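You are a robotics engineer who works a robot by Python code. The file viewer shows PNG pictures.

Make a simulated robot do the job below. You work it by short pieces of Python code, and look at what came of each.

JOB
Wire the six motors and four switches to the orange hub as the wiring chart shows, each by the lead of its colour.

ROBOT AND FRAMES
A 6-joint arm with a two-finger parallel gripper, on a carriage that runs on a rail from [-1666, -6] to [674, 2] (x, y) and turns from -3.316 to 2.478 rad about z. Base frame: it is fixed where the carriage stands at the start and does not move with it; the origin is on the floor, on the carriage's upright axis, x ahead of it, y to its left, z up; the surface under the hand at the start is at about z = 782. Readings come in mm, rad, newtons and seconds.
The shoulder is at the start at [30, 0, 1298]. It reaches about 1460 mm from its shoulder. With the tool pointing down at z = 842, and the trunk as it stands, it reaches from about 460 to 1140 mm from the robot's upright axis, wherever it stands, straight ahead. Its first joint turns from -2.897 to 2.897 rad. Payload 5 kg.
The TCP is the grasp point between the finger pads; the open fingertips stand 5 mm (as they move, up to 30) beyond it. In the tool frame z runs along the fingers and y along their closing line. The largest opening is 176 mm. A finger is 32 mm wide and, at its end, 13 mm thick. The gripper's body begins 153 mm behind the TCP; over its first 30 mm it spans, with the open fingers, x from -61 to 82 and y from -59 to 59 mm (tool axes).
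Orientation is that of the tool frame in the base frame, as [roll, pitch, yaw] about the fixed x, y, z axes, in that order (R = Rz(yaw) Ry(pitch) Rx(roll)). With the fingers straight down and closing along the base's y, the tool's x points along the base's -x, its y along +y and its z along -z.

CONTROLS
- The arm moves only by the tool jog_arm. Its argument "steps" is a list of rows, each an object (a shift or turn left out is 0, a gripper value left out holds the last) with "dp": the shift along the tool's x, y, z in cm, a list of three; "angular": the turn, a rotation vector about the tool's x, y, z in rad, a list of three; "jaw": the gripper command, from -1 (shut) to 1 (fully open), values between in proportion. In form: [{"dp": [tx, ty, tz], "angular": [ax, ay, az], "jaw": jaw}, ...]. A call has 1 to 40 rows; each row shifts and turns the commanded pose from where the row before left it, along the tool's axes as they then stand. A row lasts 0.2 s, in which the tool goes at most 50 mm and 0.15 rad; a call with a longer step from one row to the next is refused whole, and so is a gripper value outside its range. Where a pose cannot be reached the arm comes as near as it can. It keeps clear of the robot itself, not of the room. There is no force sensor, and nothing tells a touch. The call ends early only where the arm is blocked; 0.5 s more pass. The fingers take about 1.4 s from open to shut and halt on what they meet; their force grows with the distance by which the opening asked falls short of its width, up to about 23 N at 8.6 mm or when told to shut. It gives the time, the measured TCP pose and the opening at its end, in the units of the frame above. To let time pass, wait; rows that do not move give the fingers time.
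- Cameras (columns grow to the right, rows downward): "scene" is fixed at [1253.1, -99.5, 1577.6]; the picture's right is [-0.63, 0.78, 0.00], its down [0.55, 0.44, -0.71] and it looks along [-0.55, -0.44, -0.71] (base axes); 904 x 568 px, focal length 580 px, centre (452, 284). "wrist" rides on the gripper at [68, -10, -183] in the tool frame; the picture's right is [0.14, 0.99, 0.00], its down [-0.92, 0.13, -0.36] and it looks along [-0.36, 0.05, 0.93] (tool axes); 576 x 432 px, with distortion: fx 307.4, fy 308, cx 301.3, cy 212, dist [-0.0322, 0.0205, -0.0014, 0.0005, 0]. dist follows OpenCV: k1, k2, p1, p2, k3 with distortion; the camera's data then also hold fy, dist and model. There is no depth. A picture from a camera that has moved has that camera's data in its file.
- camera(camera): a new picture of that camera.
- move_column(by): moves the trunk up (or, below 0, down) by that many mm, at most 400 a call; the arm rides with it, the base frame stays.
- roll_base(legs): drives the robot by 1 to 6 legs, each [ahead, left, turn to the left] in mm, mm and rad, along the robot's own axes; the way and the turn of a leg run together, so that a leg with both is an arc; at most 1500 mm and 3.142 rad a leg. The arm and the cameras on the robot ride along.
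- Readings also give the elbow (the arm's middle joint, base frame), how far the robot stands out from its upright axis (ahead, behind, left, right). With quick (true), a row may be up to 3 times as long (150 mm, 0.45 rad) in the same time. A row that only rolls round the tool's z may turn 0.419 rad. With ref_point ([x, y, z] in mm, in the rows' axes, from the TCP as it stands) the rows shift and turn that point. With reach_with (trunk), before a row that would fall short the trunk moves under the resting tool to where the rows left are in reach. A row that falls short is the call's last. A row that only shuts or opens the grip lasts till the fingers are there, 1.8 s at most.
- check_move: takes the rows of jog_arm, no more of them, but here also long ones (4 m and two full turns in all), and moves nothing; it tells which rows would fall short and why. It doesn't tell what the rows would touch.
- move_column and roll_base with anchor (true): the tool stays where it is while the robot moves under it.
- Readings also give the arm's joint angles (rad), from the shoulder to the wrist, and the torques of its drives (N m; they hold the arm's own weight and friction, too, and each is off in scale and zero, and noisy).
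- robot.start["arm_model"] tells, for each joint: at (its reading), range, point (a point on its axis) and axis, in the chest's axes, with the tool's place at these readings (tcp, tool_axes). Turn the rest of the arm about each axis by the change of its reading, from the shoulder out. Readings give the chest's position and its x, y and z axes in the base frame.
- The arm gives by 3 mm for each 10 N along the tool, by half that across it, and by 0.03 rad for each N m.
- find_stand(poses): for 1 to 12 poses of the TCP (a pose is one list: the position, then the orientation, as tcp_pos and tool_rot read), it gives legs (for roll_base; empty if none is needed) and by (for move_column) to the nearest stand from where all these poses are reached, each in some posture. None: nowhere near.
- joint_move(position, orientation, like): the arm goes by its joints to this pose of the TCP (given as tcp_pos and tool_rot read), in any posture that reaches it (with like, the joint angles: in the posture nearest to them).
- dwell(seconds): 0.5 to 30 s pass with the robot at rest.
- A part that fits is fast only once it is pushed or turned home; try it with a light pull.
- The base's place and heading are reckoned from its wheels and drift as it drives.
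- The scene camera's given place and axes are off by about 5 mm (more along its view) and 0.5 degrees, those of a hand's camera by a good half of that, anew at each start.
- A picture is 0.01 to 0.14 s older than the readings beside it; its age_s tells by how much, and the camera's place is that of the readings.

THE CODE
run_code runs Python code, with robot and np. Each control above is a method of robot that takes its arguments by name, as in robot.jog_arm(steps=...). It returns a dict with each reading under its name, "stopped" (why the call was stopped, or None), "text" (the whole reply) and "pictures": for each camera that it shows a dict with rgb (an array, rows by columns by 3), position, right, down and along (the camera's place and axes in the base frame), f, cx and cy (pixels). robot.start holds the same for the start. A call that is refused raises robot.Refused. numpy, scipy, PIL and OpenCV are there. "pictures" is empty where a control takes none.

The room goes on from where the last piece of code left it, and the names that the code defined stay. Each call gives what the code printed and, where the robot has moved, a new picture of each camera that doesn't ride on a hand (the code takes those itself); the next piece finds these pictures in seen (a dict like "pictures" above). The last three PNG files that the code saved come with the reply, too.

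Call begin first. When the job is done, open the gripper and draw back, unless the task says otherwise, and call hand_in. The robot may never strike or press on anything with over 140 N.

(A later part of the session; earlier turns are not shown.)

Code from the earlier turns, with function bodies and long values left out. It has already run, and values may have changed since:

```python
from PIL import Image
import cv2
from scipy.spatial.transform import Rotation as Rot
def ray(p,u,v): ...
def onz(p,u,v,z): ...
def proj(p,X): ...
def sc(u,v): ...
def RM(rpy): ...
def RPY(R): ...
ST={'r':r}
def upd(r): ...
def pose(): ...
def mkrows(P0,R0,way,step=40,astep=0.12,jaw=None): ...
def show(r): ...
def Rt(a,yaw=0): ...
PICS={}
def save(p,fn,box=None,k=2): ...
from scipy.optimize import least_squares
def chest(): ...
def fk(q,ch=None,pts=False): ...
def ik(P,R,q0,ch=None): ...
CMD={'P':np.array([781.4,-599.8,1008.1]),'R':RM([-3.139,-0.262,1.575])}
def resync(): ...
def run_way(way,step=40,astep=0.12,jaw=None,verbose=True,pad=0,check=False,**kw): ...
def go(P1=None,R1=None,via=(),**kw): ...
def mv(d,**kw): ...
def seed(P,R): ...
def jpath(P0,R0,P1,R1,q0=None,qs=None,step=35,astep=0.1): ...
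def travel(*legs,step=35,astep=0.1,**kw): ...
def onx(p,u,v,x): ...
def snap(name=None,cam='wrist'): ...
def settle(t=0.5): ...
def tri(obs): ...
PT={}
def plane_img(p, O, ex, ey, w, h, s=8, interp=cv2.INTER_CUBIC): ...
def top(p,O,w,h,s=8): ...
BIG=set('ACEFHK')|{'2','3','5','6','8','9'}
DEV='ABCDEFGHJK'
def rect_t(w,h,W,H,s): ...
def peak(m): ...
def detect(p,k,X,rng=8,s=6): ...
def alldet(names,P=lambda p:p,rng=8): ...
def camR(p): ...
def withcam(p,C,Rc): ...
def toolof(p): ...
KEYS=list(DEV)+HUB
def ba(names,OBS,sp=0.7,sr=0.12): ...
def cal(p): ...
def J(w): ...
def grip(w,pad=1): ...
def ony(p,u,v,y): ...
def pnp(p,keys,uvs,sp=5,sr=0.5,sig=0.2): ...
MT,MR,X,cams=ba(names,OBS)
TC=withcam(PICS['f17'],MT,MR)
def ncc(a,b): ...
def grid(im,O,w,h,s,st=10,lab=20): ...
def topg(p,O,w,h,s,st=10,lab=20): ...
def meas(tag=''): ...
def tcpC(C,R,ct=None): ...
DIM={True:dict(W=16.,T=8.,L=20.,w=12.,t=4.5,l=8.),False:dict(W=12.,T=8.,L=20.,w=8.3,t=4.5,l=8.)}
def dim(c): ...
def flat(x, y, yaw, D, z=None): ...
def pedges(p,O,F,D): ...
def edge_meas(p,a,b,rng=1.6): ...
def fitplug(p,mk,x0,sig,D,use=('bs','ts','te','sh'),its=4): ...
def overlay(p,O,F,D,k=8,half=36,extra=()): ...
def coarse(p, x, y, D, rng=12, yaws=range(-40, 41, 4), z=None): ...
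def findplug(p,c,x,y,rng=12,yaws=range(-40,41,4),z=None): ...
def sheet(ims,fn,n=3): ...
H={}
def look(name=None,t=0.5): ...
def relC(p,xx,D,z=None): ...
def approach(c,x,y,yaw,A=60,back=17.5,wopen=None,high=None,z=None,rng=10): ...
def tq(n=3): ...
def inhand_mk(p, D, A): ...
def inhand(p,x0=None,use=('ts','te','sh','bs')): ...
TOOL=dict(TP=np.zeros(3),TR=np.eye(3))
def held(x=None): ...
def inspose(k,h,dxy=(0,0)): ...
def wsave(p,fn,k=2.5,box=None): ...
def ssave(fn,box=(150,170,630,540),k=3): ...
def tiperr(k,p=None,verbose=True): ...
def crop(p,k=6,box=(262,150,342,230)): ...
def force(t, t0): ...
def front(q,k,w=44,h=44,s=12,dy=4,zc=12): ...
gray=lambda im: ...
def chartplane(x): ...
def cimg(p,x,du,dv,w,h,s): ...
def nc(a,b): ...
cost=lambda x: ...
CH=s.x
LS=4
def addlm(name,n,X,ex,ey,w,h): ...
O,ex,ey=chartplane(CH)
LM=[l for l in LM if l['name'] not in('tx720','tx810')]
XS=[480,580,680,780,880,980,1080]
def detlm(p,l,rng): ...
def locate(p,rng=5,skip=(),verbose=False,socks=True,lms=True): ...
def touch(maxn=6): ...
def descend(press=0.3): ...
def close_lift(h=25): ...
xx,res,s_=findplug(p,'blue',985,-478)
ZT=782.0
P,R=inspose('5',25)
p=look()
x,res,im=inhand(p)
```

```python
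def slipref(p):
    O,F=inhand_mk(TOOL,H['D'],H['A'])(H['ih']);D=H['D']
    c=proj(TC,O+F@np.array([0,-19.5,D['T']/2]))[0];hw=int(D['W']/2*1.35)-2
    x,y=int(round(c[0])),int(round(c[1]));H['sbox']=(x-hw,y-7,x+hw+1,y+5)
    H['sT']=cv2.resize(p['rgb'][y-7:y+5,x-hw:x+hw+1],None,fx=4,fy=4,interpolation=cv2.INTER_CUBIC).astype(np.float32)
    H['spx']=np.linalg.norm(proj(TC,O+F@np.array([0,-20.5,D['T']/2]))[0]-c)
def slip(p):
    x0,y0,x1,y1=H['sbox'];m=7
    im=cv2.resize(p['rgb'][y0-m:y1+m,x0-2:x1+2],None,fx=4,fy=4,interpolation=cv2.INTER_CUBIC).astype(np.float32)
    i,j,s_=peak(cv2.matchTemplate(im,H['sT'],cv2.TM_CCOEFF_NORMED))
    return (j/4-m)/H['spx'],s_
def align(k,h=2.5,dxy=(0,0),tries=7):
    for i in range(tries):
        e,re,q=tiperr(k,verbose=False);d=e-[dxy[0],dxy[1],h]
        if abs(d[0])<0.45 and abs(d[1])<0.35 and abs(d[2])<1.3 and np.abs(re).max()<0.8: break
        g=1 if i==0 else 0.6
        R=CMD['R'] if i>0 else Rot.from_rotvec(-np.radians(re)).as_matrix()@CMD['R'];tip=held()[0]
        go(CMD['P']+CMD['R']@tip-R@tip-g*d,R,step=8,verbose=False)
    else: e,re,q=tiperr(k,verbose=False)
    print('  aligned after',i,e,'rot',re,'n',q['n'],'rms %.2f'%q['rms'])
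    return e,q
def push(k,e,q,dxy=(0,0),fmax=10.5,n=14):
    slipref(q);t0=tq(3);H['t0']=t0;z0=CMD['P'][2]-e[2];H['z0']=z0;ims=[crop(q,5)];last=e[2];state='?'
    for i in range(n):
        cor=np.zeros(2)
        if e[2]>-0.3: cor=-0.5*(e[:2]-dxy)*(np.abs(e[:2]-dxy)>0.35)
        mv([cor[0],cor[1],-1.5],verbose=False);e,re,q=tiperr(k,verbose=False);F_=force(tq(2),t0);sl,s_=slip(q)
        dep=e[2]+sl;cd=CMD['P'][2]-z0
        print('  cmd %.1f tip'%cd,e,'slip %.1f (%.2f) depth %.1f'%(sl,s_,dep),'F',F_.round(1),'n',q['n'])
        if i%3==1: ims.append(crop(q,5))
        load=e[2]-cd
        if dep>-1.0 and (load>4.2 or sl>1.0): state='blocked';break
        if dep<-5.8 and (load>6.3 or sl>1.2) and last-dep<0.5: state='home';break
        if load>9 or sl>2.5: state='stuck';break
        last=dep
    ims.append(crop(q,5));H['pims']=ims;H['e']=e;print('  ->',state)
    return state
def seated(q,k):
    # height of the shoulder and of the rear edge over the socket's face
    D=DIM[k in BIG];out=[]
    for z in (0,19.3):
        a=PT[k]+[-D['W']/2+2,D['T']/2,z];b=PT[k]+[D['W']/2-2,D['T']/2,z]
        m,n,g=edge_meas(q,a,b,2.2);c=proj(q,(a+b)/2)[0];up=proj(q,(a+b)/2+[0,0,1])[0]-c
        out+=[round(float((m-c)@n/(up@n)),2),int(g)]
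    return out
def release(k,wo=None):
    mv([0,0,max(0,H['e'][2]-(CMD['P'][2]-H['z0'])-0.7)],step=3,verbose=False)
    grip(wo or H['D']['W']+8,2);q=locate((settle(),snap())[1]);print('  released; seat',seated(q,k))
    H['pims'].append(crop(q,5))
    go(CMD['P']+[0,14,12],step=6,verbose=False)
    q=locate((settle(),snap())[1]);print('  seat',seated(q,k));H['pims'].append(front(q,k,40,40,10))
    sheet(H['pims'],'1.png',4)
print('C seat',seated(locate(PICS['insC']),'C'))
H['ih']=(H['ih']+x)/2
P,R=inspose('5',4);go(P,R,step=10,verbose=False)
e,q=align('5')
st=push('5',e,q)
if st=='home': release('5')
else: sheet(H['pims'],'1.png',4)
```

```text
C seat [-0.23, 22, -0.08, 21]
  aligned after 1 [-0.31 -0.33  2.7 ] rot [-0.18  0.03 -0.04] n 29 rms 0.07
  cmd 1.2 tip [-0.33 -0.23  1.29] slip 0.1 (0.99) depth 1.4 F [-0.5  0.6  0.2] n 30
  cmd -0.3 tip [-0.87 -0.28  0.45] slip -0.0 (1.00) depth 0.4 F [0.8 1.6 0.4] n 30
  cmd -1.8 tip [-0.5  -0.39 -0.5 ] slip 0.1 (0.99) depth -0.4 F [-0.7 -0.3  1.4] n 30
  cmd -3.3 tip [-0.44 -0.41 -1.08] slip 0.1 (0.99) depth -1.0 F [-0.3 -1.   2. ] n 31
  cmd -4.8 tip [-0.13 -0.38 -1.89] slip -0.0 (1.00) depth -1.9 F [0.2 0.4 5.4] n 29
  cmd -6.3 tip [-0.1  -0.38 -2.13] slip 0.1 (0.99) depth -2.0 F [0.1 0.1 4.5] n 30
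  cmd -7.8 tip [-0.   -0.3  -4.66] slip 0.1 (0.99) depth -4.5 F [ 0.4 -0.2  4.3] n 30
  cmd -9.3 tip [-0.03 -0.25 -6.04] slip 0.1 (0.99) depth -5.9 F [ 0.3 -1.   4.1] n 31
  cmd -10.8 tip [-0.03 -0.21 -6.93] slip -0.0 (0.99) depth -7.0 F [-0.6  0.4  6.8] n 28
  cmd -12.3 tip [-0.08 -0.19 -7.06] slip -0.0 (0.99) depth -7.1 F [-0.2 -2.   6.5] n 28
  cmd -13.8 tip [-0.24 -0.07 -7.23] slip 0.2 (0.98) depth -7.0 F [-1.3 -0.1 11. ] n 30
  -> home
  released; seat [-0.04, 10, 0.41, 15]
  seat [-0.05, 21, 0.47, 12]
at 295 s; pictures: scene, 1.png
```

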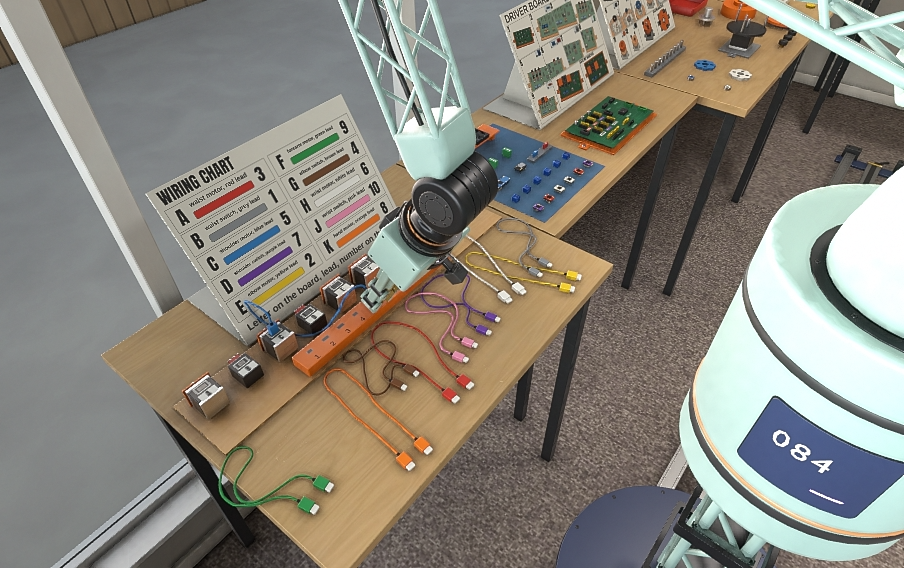

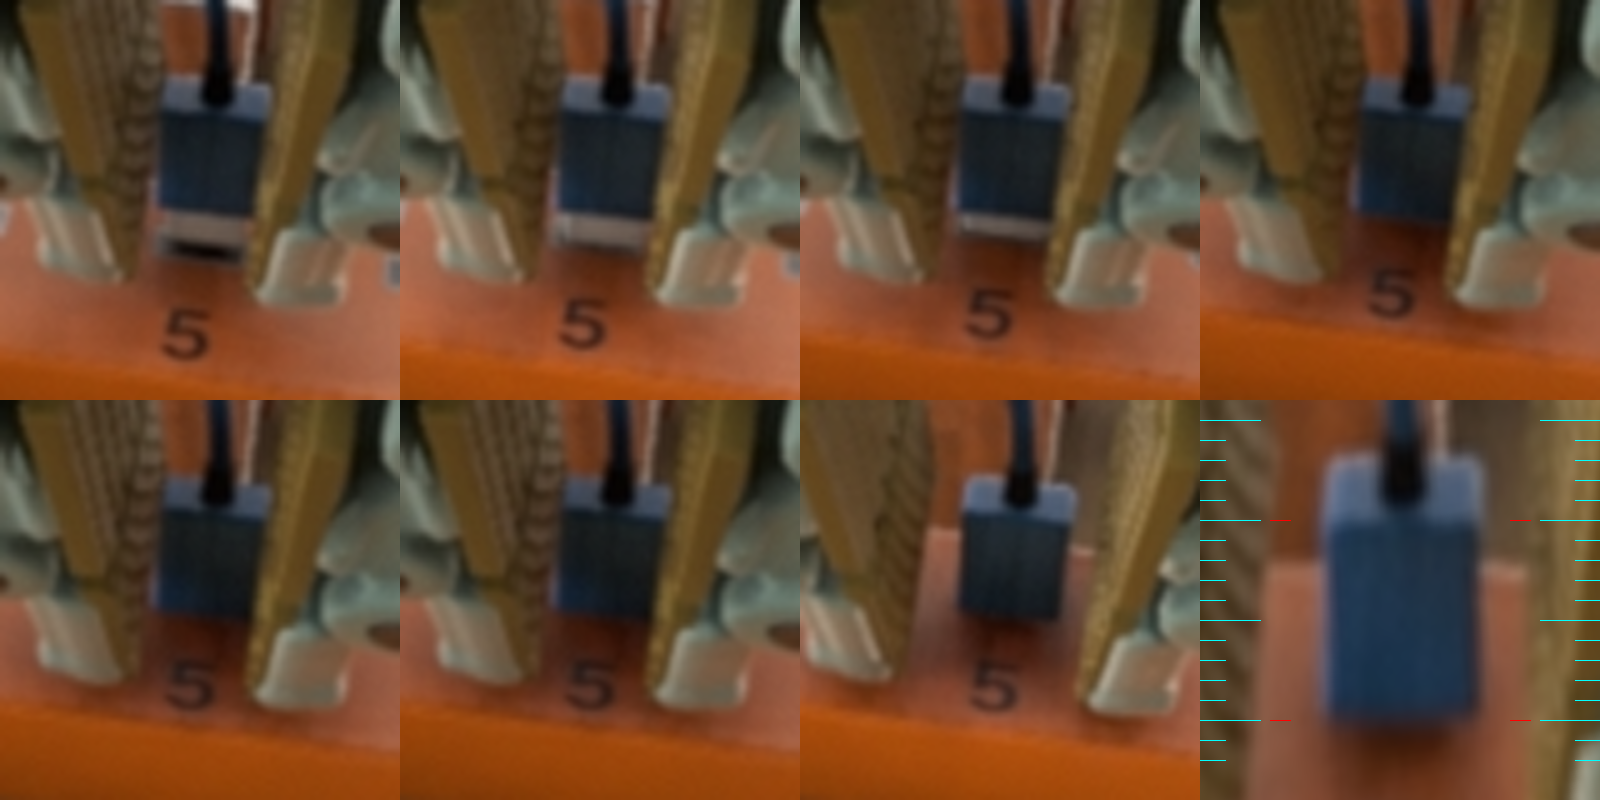

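```python
DONE={'C':'blue','5':'blue'}
def retreat():
    go(CMD['P']+[0,30,22],step=12,verbose=False);go(CMD['P']+[0,30,50],step=25,verbose=False)
retreat()
def clearance(P,R):
    pts=[[x,y,z] for x in(-61,45) for y in np.linspace(-59,59,13) for z in np.linspace(-260,-153,12)]
    pts+=[[55*np.cos(t),55*np.sin(t),z] for t in np.linspace(0,6.28,16) for z in np.linspace(-330,-260,5)]
    pts+=[[x,y,z] for x in(-21,21) for y in(-45,-20,20,45) for z in np.linspace(-150,-20,10)]
    X=P+np.array(pts)@R.T;wc=P+R@[0,0,-333]
    def bd(lo,hi):
        d=np.maximum(np.maximum(np.array(lo)-X,X-np.array(hi)),0);return np.linalg.norm(d,axis=1).min()
    out={'hub':bd([580,-698,780],[943,-652,808.5])}
    out['dev']=min(bd(PT[k]-[24,24,50],PT[k]+[24,27,0]) for k in DEV)
    out['plug']=min(bd(PT[k]-[8,4,0],PT[k]+[8,4,25]) for k in DONE)
    O,ex,ey=chartplane(CH);n=np.cross(ex,ey);n*=np.sign(n[1])
    out['chart']=min(((X-O)@n).min(),(wc-O)@n-80) if 440<wc[0]<1080 else 99
    return {k:int(v) for k,v in out.items()}
def gpose(xx,A=60,back=17.5):
    O,F=flat(*xx,DIM[True]);R=Rt(A,xx[2]);C=O-F[:,1]*back;C[2]=ZT;return tcpC(C,R),R
Image.fromarray(np.vstack([topg(cal(PICS['p520']),[540,-520,789],300,270,3.2,10,50),topg(cal(PICS['p800']),[790,-520,789],300,270,3.2,10,50)])).save('1.png')
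```

```text
at 297 s; pictures: scene, 1.png
```

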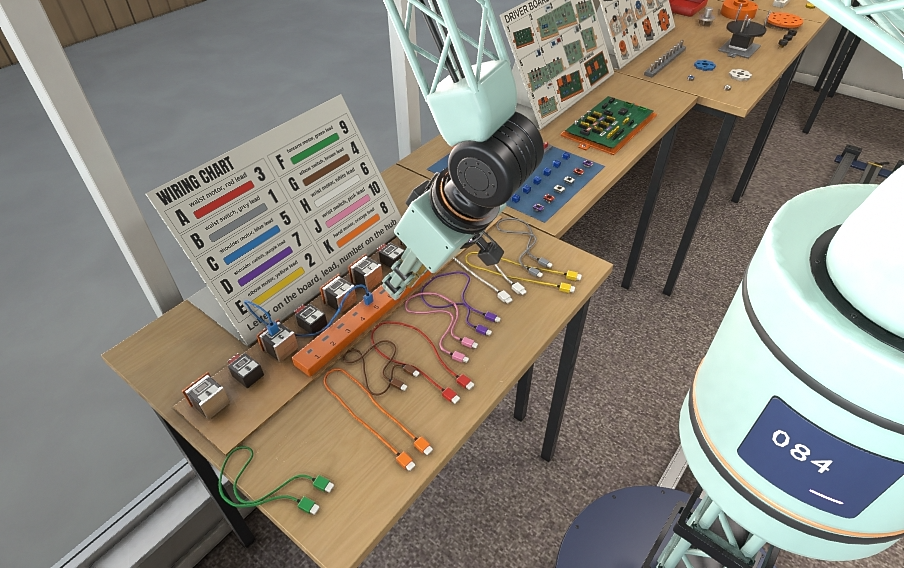

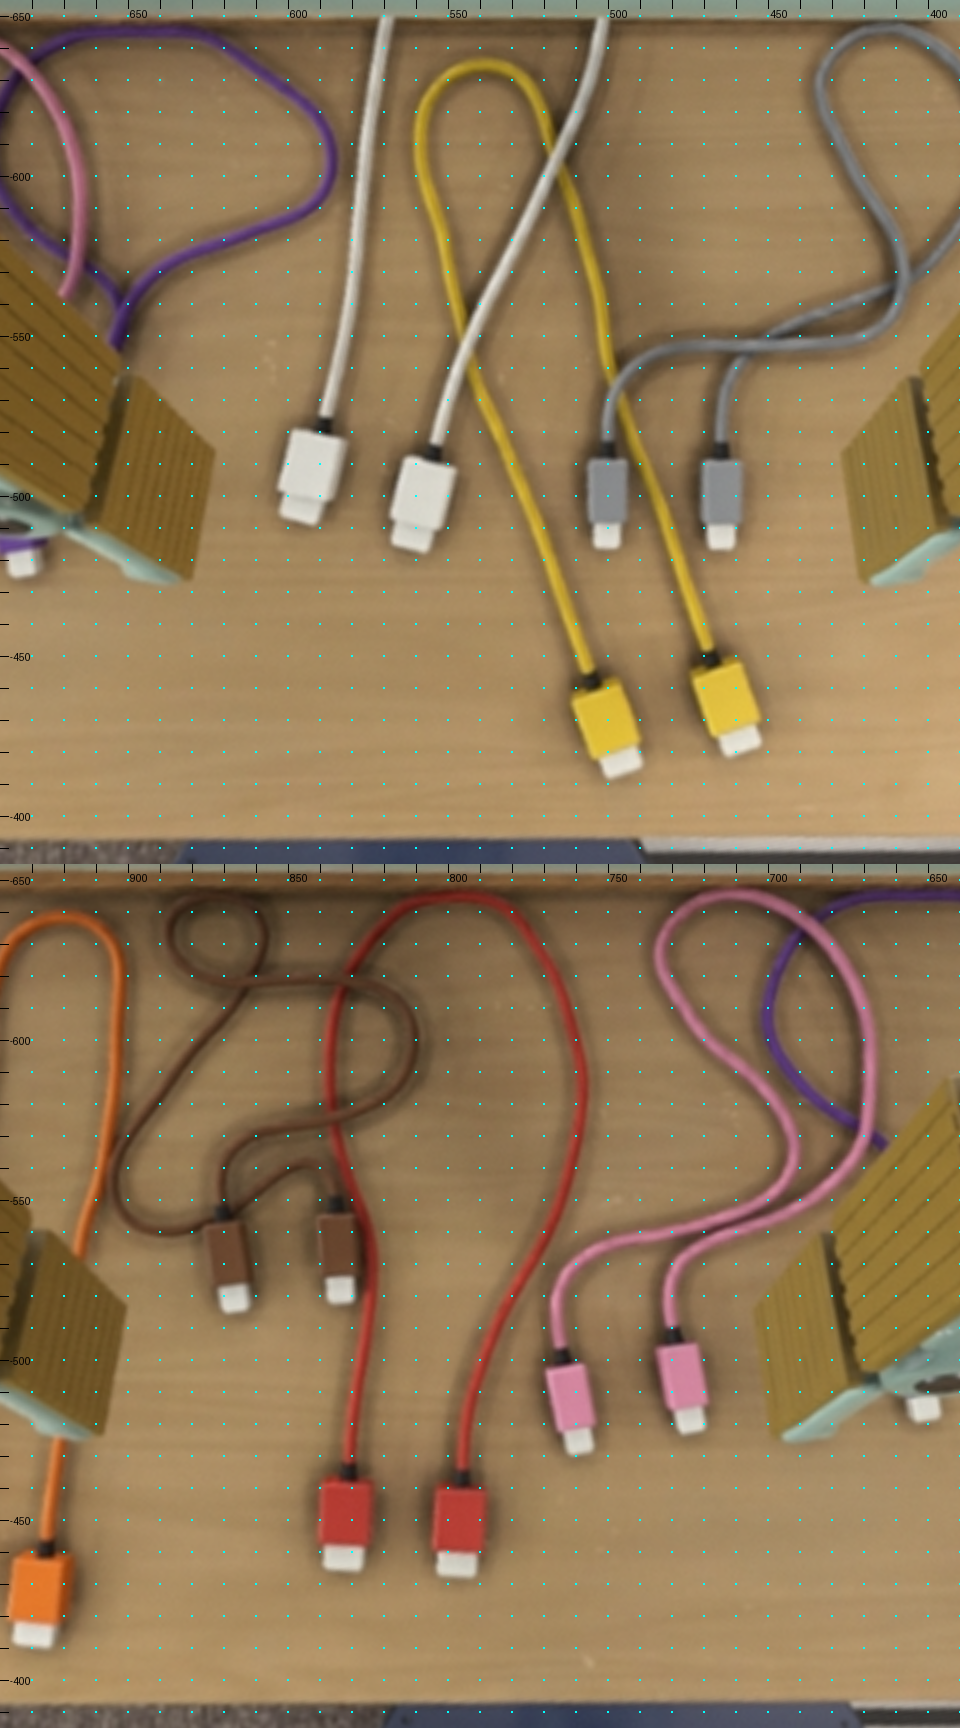

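```python
xx=[595,-500,-14]
print(clearance(*gpose(xx)),clearance(*gpose(xx,57,18.5)),clearance(*gpose([560,-492,-14])))
travel(([640,-580,980],Rt(10)),jaw=J(26))
p=approach('white',*xx,A=58,back=18)
descend()
sheet(H['ims'],'1.png',2)
```

```text
{'hub': 24, 'dev': 11, 'plug': 167, 'chart': 0} {'hub': 33, 'dev': 21, 'plug': 166, 'chart': 16} {'hub': 26, 'dev': 15, 'plug': 201, 'chart': 7}
t 299.6 cmd [ 640. -580.  980.] err [-2.8  0.8 -0.1] rerr [ 0.08 -0.2  -0.31] w 25.9
plug [ 595.64 -501.33  -15.28] score 1.34 res [0.18, 0.4, 0.07, -0.36, -0.07, -0.08, 0.07] relC (array([ -0.34, -16.11,  30.63]), np.float64(0.9279511449028733))
  plug [ 595.89 -501.89  -14.01] C rel [ -1.43 -18.33  12.72] yaw err -1.6
  plug [ 596.13 -502.82  -13.93] C rel [  0.27 -17.41   3.22] yaw err -0.2
  touch after 2 dtq [ 0.77  0.41 -0.62]
  down: plug [ 595.07 -502.87  -14.22] C rel [  0.25 -17.3   -0.81] in hand [-0.16 18.03 -0.15]
at 310 s; pictures: scene, 1.png
```

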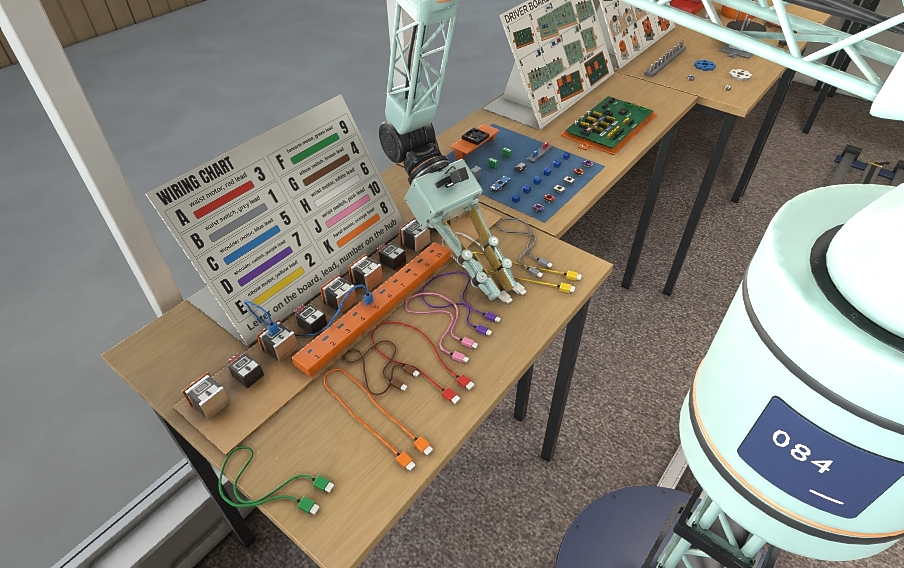

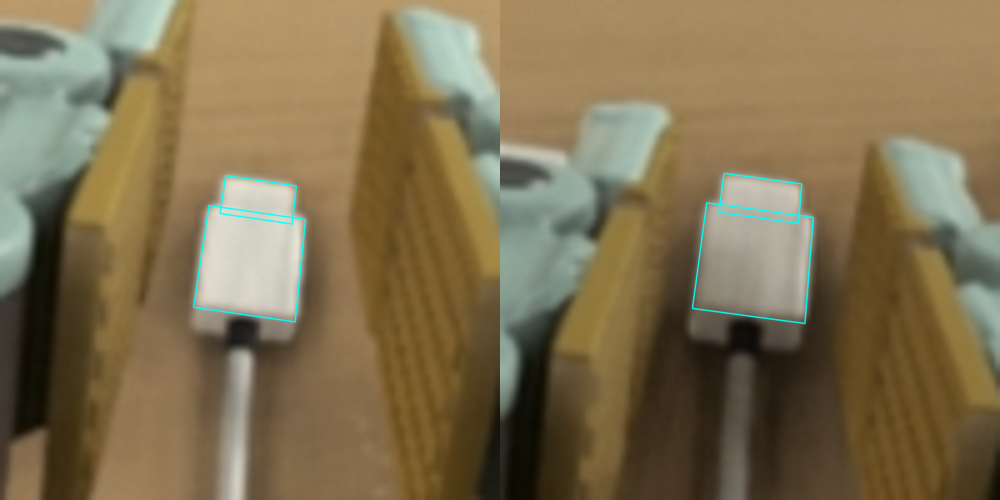

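```python
def carry(k,side=0,mid=None,h=25,up=(0,-20,55),dy=0):
    P,R=inspose(k,h,(side,dy))
    mv(up,step=20,verbose=False)
    if mid is None: mid=[(CMD['P'][0]+P[0])/2,-595,935]
    travel((mid,Rt(10)),(P+[0,20,30],R),step=25,astep=0.08,verbose=False)
    go(P,R,step=12,verbose=False)
def slide(k,dx,h=3,dy=0):
    P,R=inspose(k,h,(dx,dy));go(P,R,step=6,verbose=False)
def view(fn='2.png',box=(130,40,470,310),k=3.6):
    p=look();wsave(p,fn,k=k,box=box);return p
close_lift()
carry('H',side=-40)
view('1.png')
slide('H',-40,2)
slide('H',0,3)
p=view();print(inhand(p)[:2])
```

```text
shut w 16.1 [ 0.04 18.67  0.3 ]
  lifted w 16.1 [ 0.03 18.66  0.31] [-0.81, -0.03, 0.14, -0.16, 0.11, -0.01, -0.2]
(array([ 0.08, 17.87,  0.88]), [('bs', 0.01), ('bs', 0.12), ('te', 0.1), ('bs', 0.56), ('bs', -0.21), ('ts', 0.11), ('te', 0.05)])
at 325 s; pictures: scene, 1.png, 2.png
```

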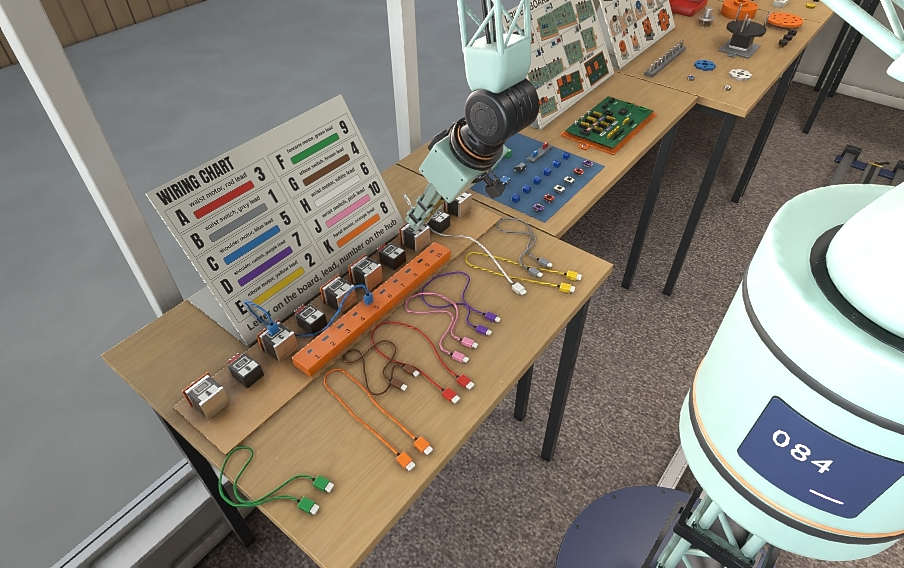

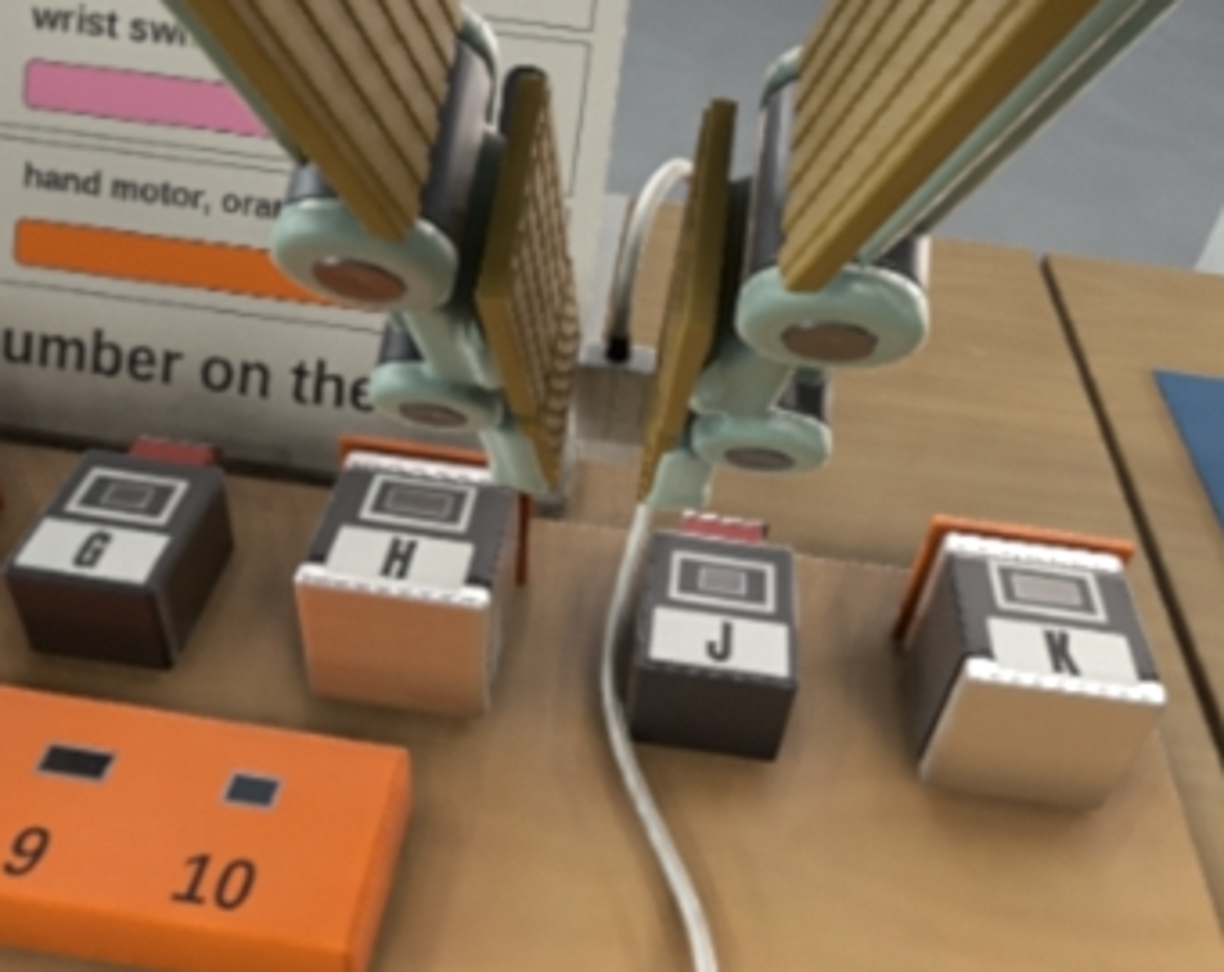

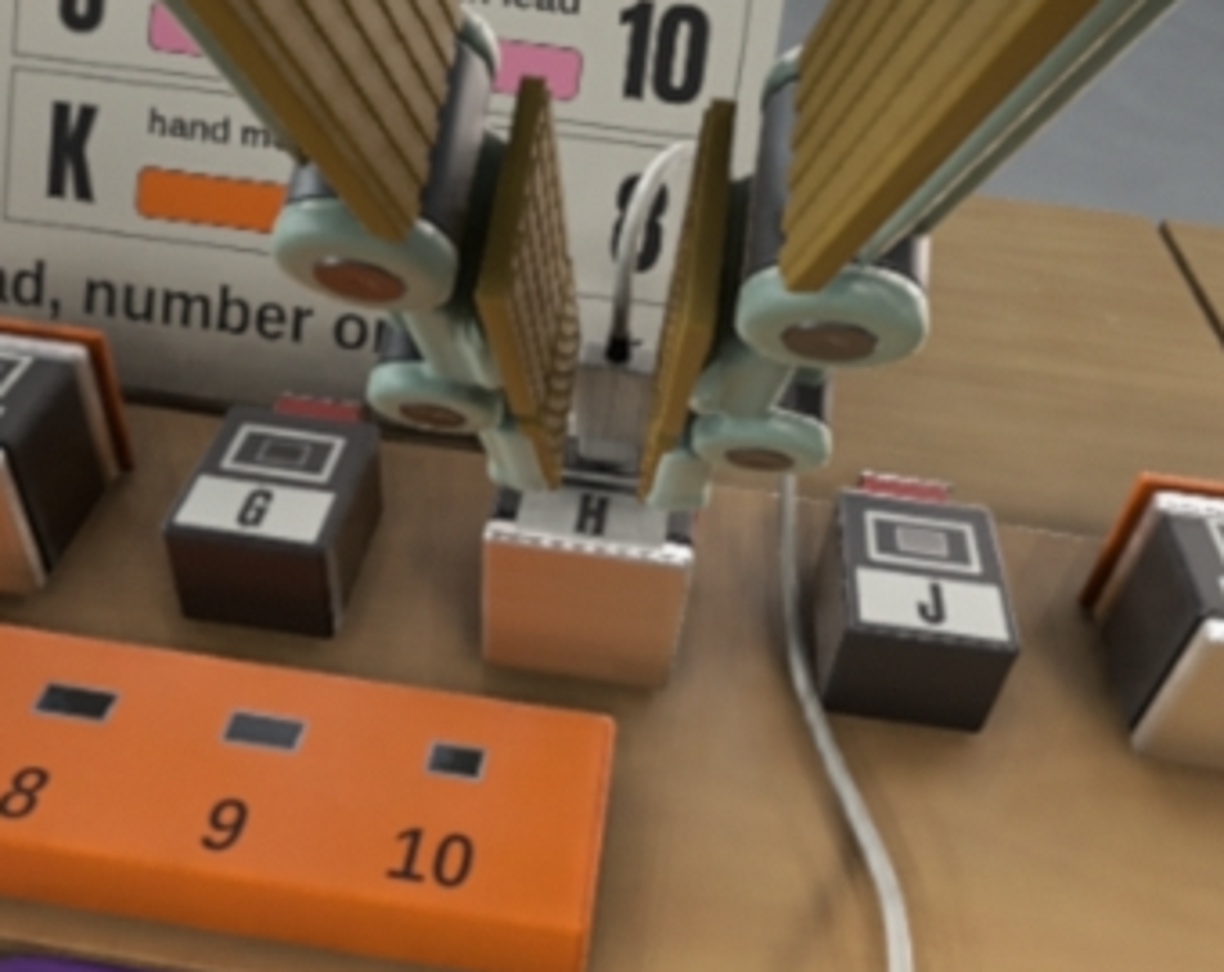

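```python
slipref(H['ref']);print('slip since lift',slip(p))
def plug(k,dxy=(0,0),wo=None):
    e,q=align(k,dxy=dxy)
    st=push(k,e,q,dxy=dxy)
    if st=='home':
        release(k,wo);DONE[k]=H['c']
    else: sheet(H['pims'],'1.png',4)
    return st
sheet([crop(H['ref']),crop(p)],'2.png',2)
if abs(slip(p)[0])<0.6: plug('H')
```

```text
slip since lift (np.float64(-0.4933261221464665), np.float32(0.76496446))
  aligned after 2 [ 0.06 -0.32  2.16] rot [-0.23 -0.14 -0.05] n 30 rms 0.08
  cmd 0.7 tip [ 0.07 -0.31  1.22] slip 0.1 (0.99) depth 1.3 F [0.2 0.8 1.8] n 30
  cmd -0.8 tip [ 0.09 -0.28 -0.14] slip -0.0 (0.98) depth -0.2 F [0.  1.4 3.8] n 29
  cmd -2.3 tip [ 0.1  -0.26 -0.78] slip -0.0 (0.99) depth -0.8 F [ 0.1 -0.1  3.9] n 29
  cmd -3.8 tip [ 0.01 -0.24 -1.08] slip 0.0 (0.97) depth -1.1 F [1.1 0.7 5.6] n 29
  cmd -5.3 tip [-0.17 -0.22 -2.12] slip -0.0 (0.99) depth -2.1 F [ 0.2 -0.7  5.6] n 29
  cmd -6.8 tip [-0.23 -0.22 -3.01] slip 0.0 (0.99) depth -3.0 F [ 2.8  1.8 10.2] n 29
  cmd -8.3 tip [-0.31 -0.15 -5.68] slip 0.0 (0.98) depth -5.7 F [3.4 0.7 6.3] n 27
  cmd -9.8 tip [-0.34 -0.14 -6.99] slip 0.1 (0.98) depth -6.9 F [3.4 1.  7.8] n 26
  cmd -11.3 tip [-0.33 -0.04 -7.17] slip 0.1 (0.99) depth -7.1 F [ 0.8 -1.   9.1] n 26
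  cmd -12.8 tip [-0.28 -0.05 -7.23] slip 0.1 (0.99) depth -7.1 F [-1.2  0.4 11.5] n 25
  cmd -14.3 tip [-0.28 -0.23 -7.36] slip 0.2 (0.98) depth -7.2 F [ 1.   2.2 14.7] n 25
  -> home
  released; seat [-1.47, 19, 0.66, 9]
  seat [0.25, 25, 2.13, 0]
at 350 s; pictures: scene, 2.png, 1.png
```

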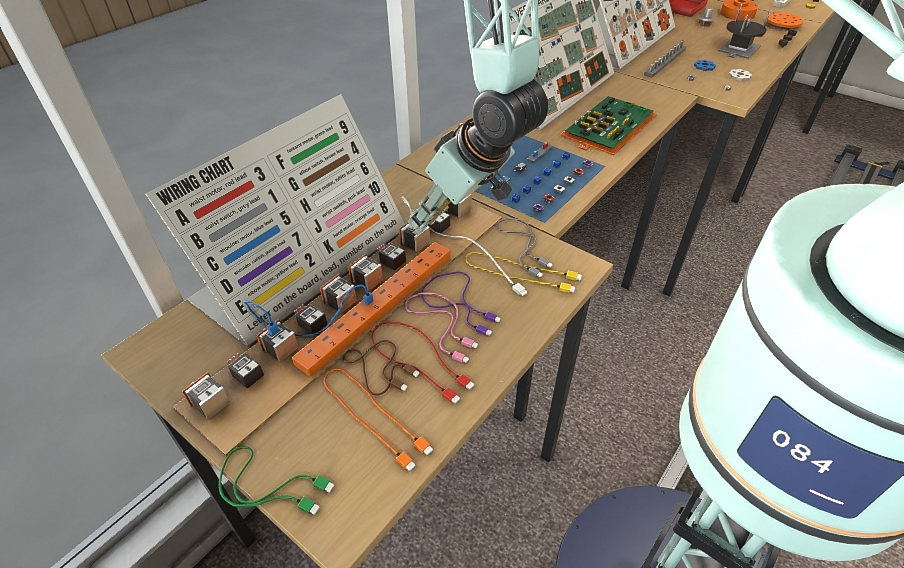

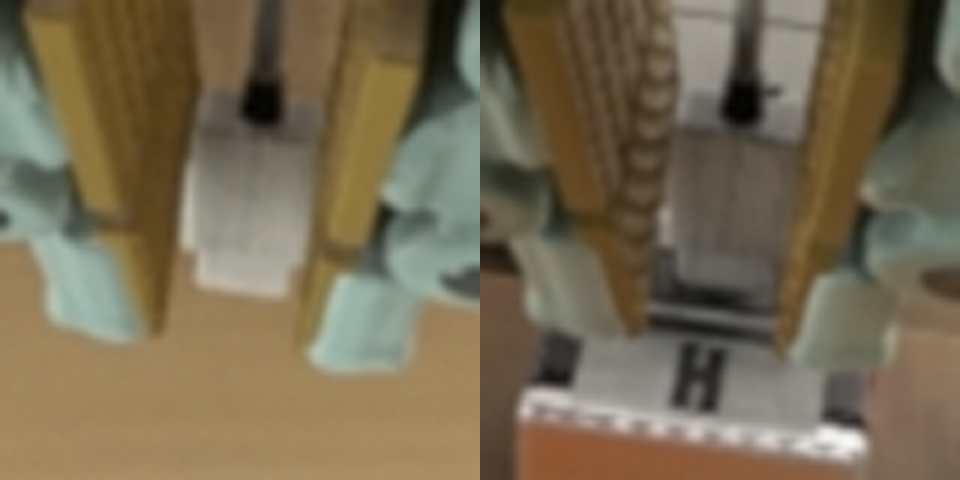

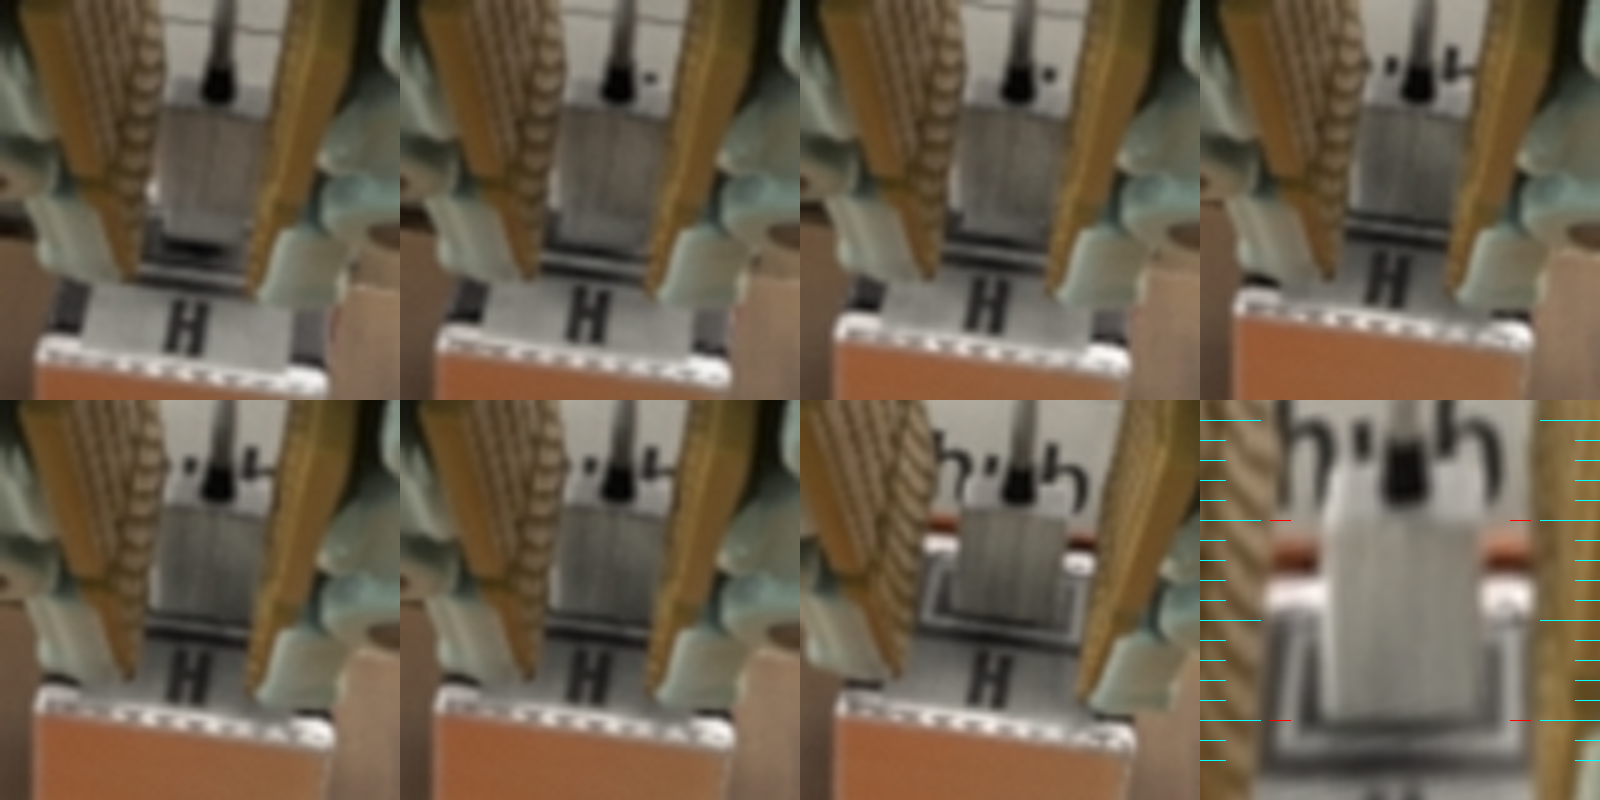

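```python
retreat()
def survey(x,y=-520,z=900,a=25,fn='1.png',w=70,size=(340,290),c=None):
    travel(([x,min(CMD['P'][1],-560) if CMD['R'][1,2]<0 else y,max(CMD['P'][2],960)],Rt(12)),([x,y,z],Rt(a)),jaw=J(w),verbose=False)
    p=look();Image.fromarray(topg(p,c or [x,-520,789],*size,3.6,10,50)).save(fn);return p
p=survey(570,w=176)
xx,res,s_=findplug(p,'white',560,-492);print(xx,s_)
print(clearance(*gpose(xx,55,19)),clearance(*gpose(xx,58,18)))
```

```text
[ 561.57 -489.88  -13.12] 1.4727862
{'hub': 39, 'dev': 33, 'plug': 27, 'chart': 34} {'hub': 30, 'dev': 23, 'plug': 17, 'chart': 18}
at 356 s; pictures: scene, 1.png
```

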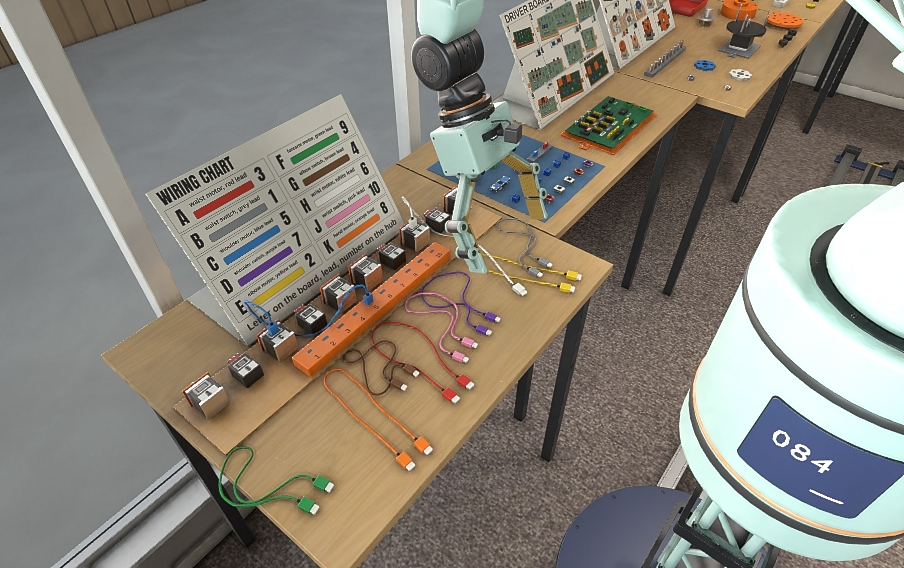

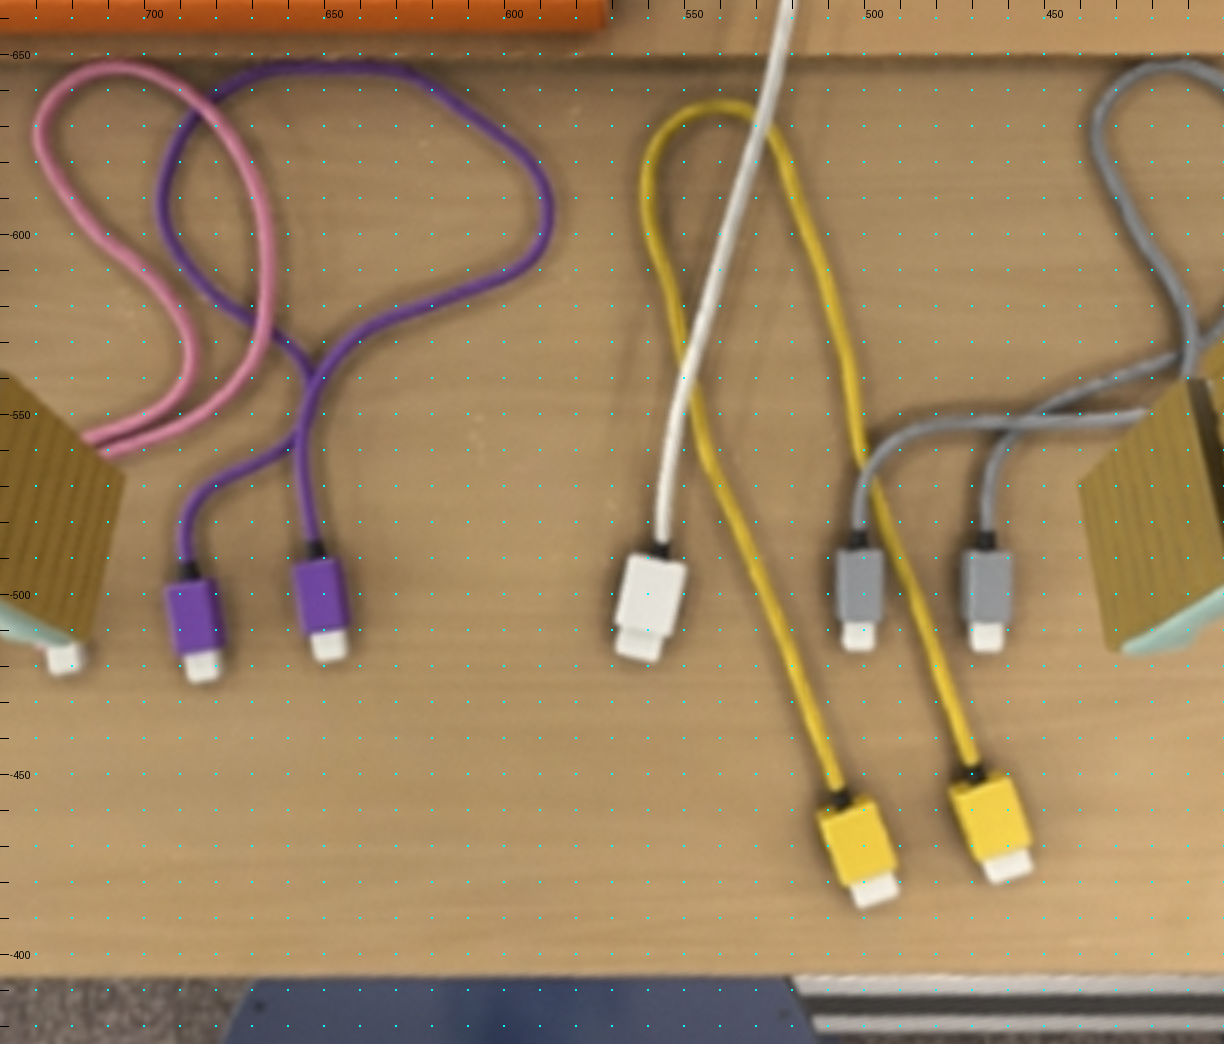

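```python
p=approach('white',*xx,A=56,back=18.3,wopen=22.5)
x=descend()
sheet(H['ims'],'1.png',2)
assert abs(x[0])<2.5 and 17.3<x[1]<19.8
close_lift()
carry('6',h=22)
p=view();ssave('3.png')
```

```text
plug [ 561.41 -490.21  -14.11] score 1.35 res [0.28, 0.39, 0.06, -0.44, -0.16, -0.04, 0.06] relC (array([  0.6 , -18.06,  30.22]), np.float64(0.7287011804737425))
  plug [ 560.44 -491.    -13.32] C rel [  0.1  -16.87  11.69] yaw err -0.8
  plug [ 560.69 -490.51  -12.93] C rel [ -0.78 -18.38   5.05] yaw err -0.8
  touch after 1 dtq [ 1.27 -0.12 -1.  ]
  down: plug [ 560.38 -491.12  -13.05] C rel [  0.59 -17.49  -0.62] in hand [-0.59 18.    0.22]
  shut w 15.8 [-0.03 18.51  0.61]
  lifted w 15.8 [-0.02 18.55  0.41] [-0.9, 0.01, 0.18, -0.15, 0.11, 0.04, -0.3]
at 376 s; pictures: scene, 1.png, 2.png, 3.png
```

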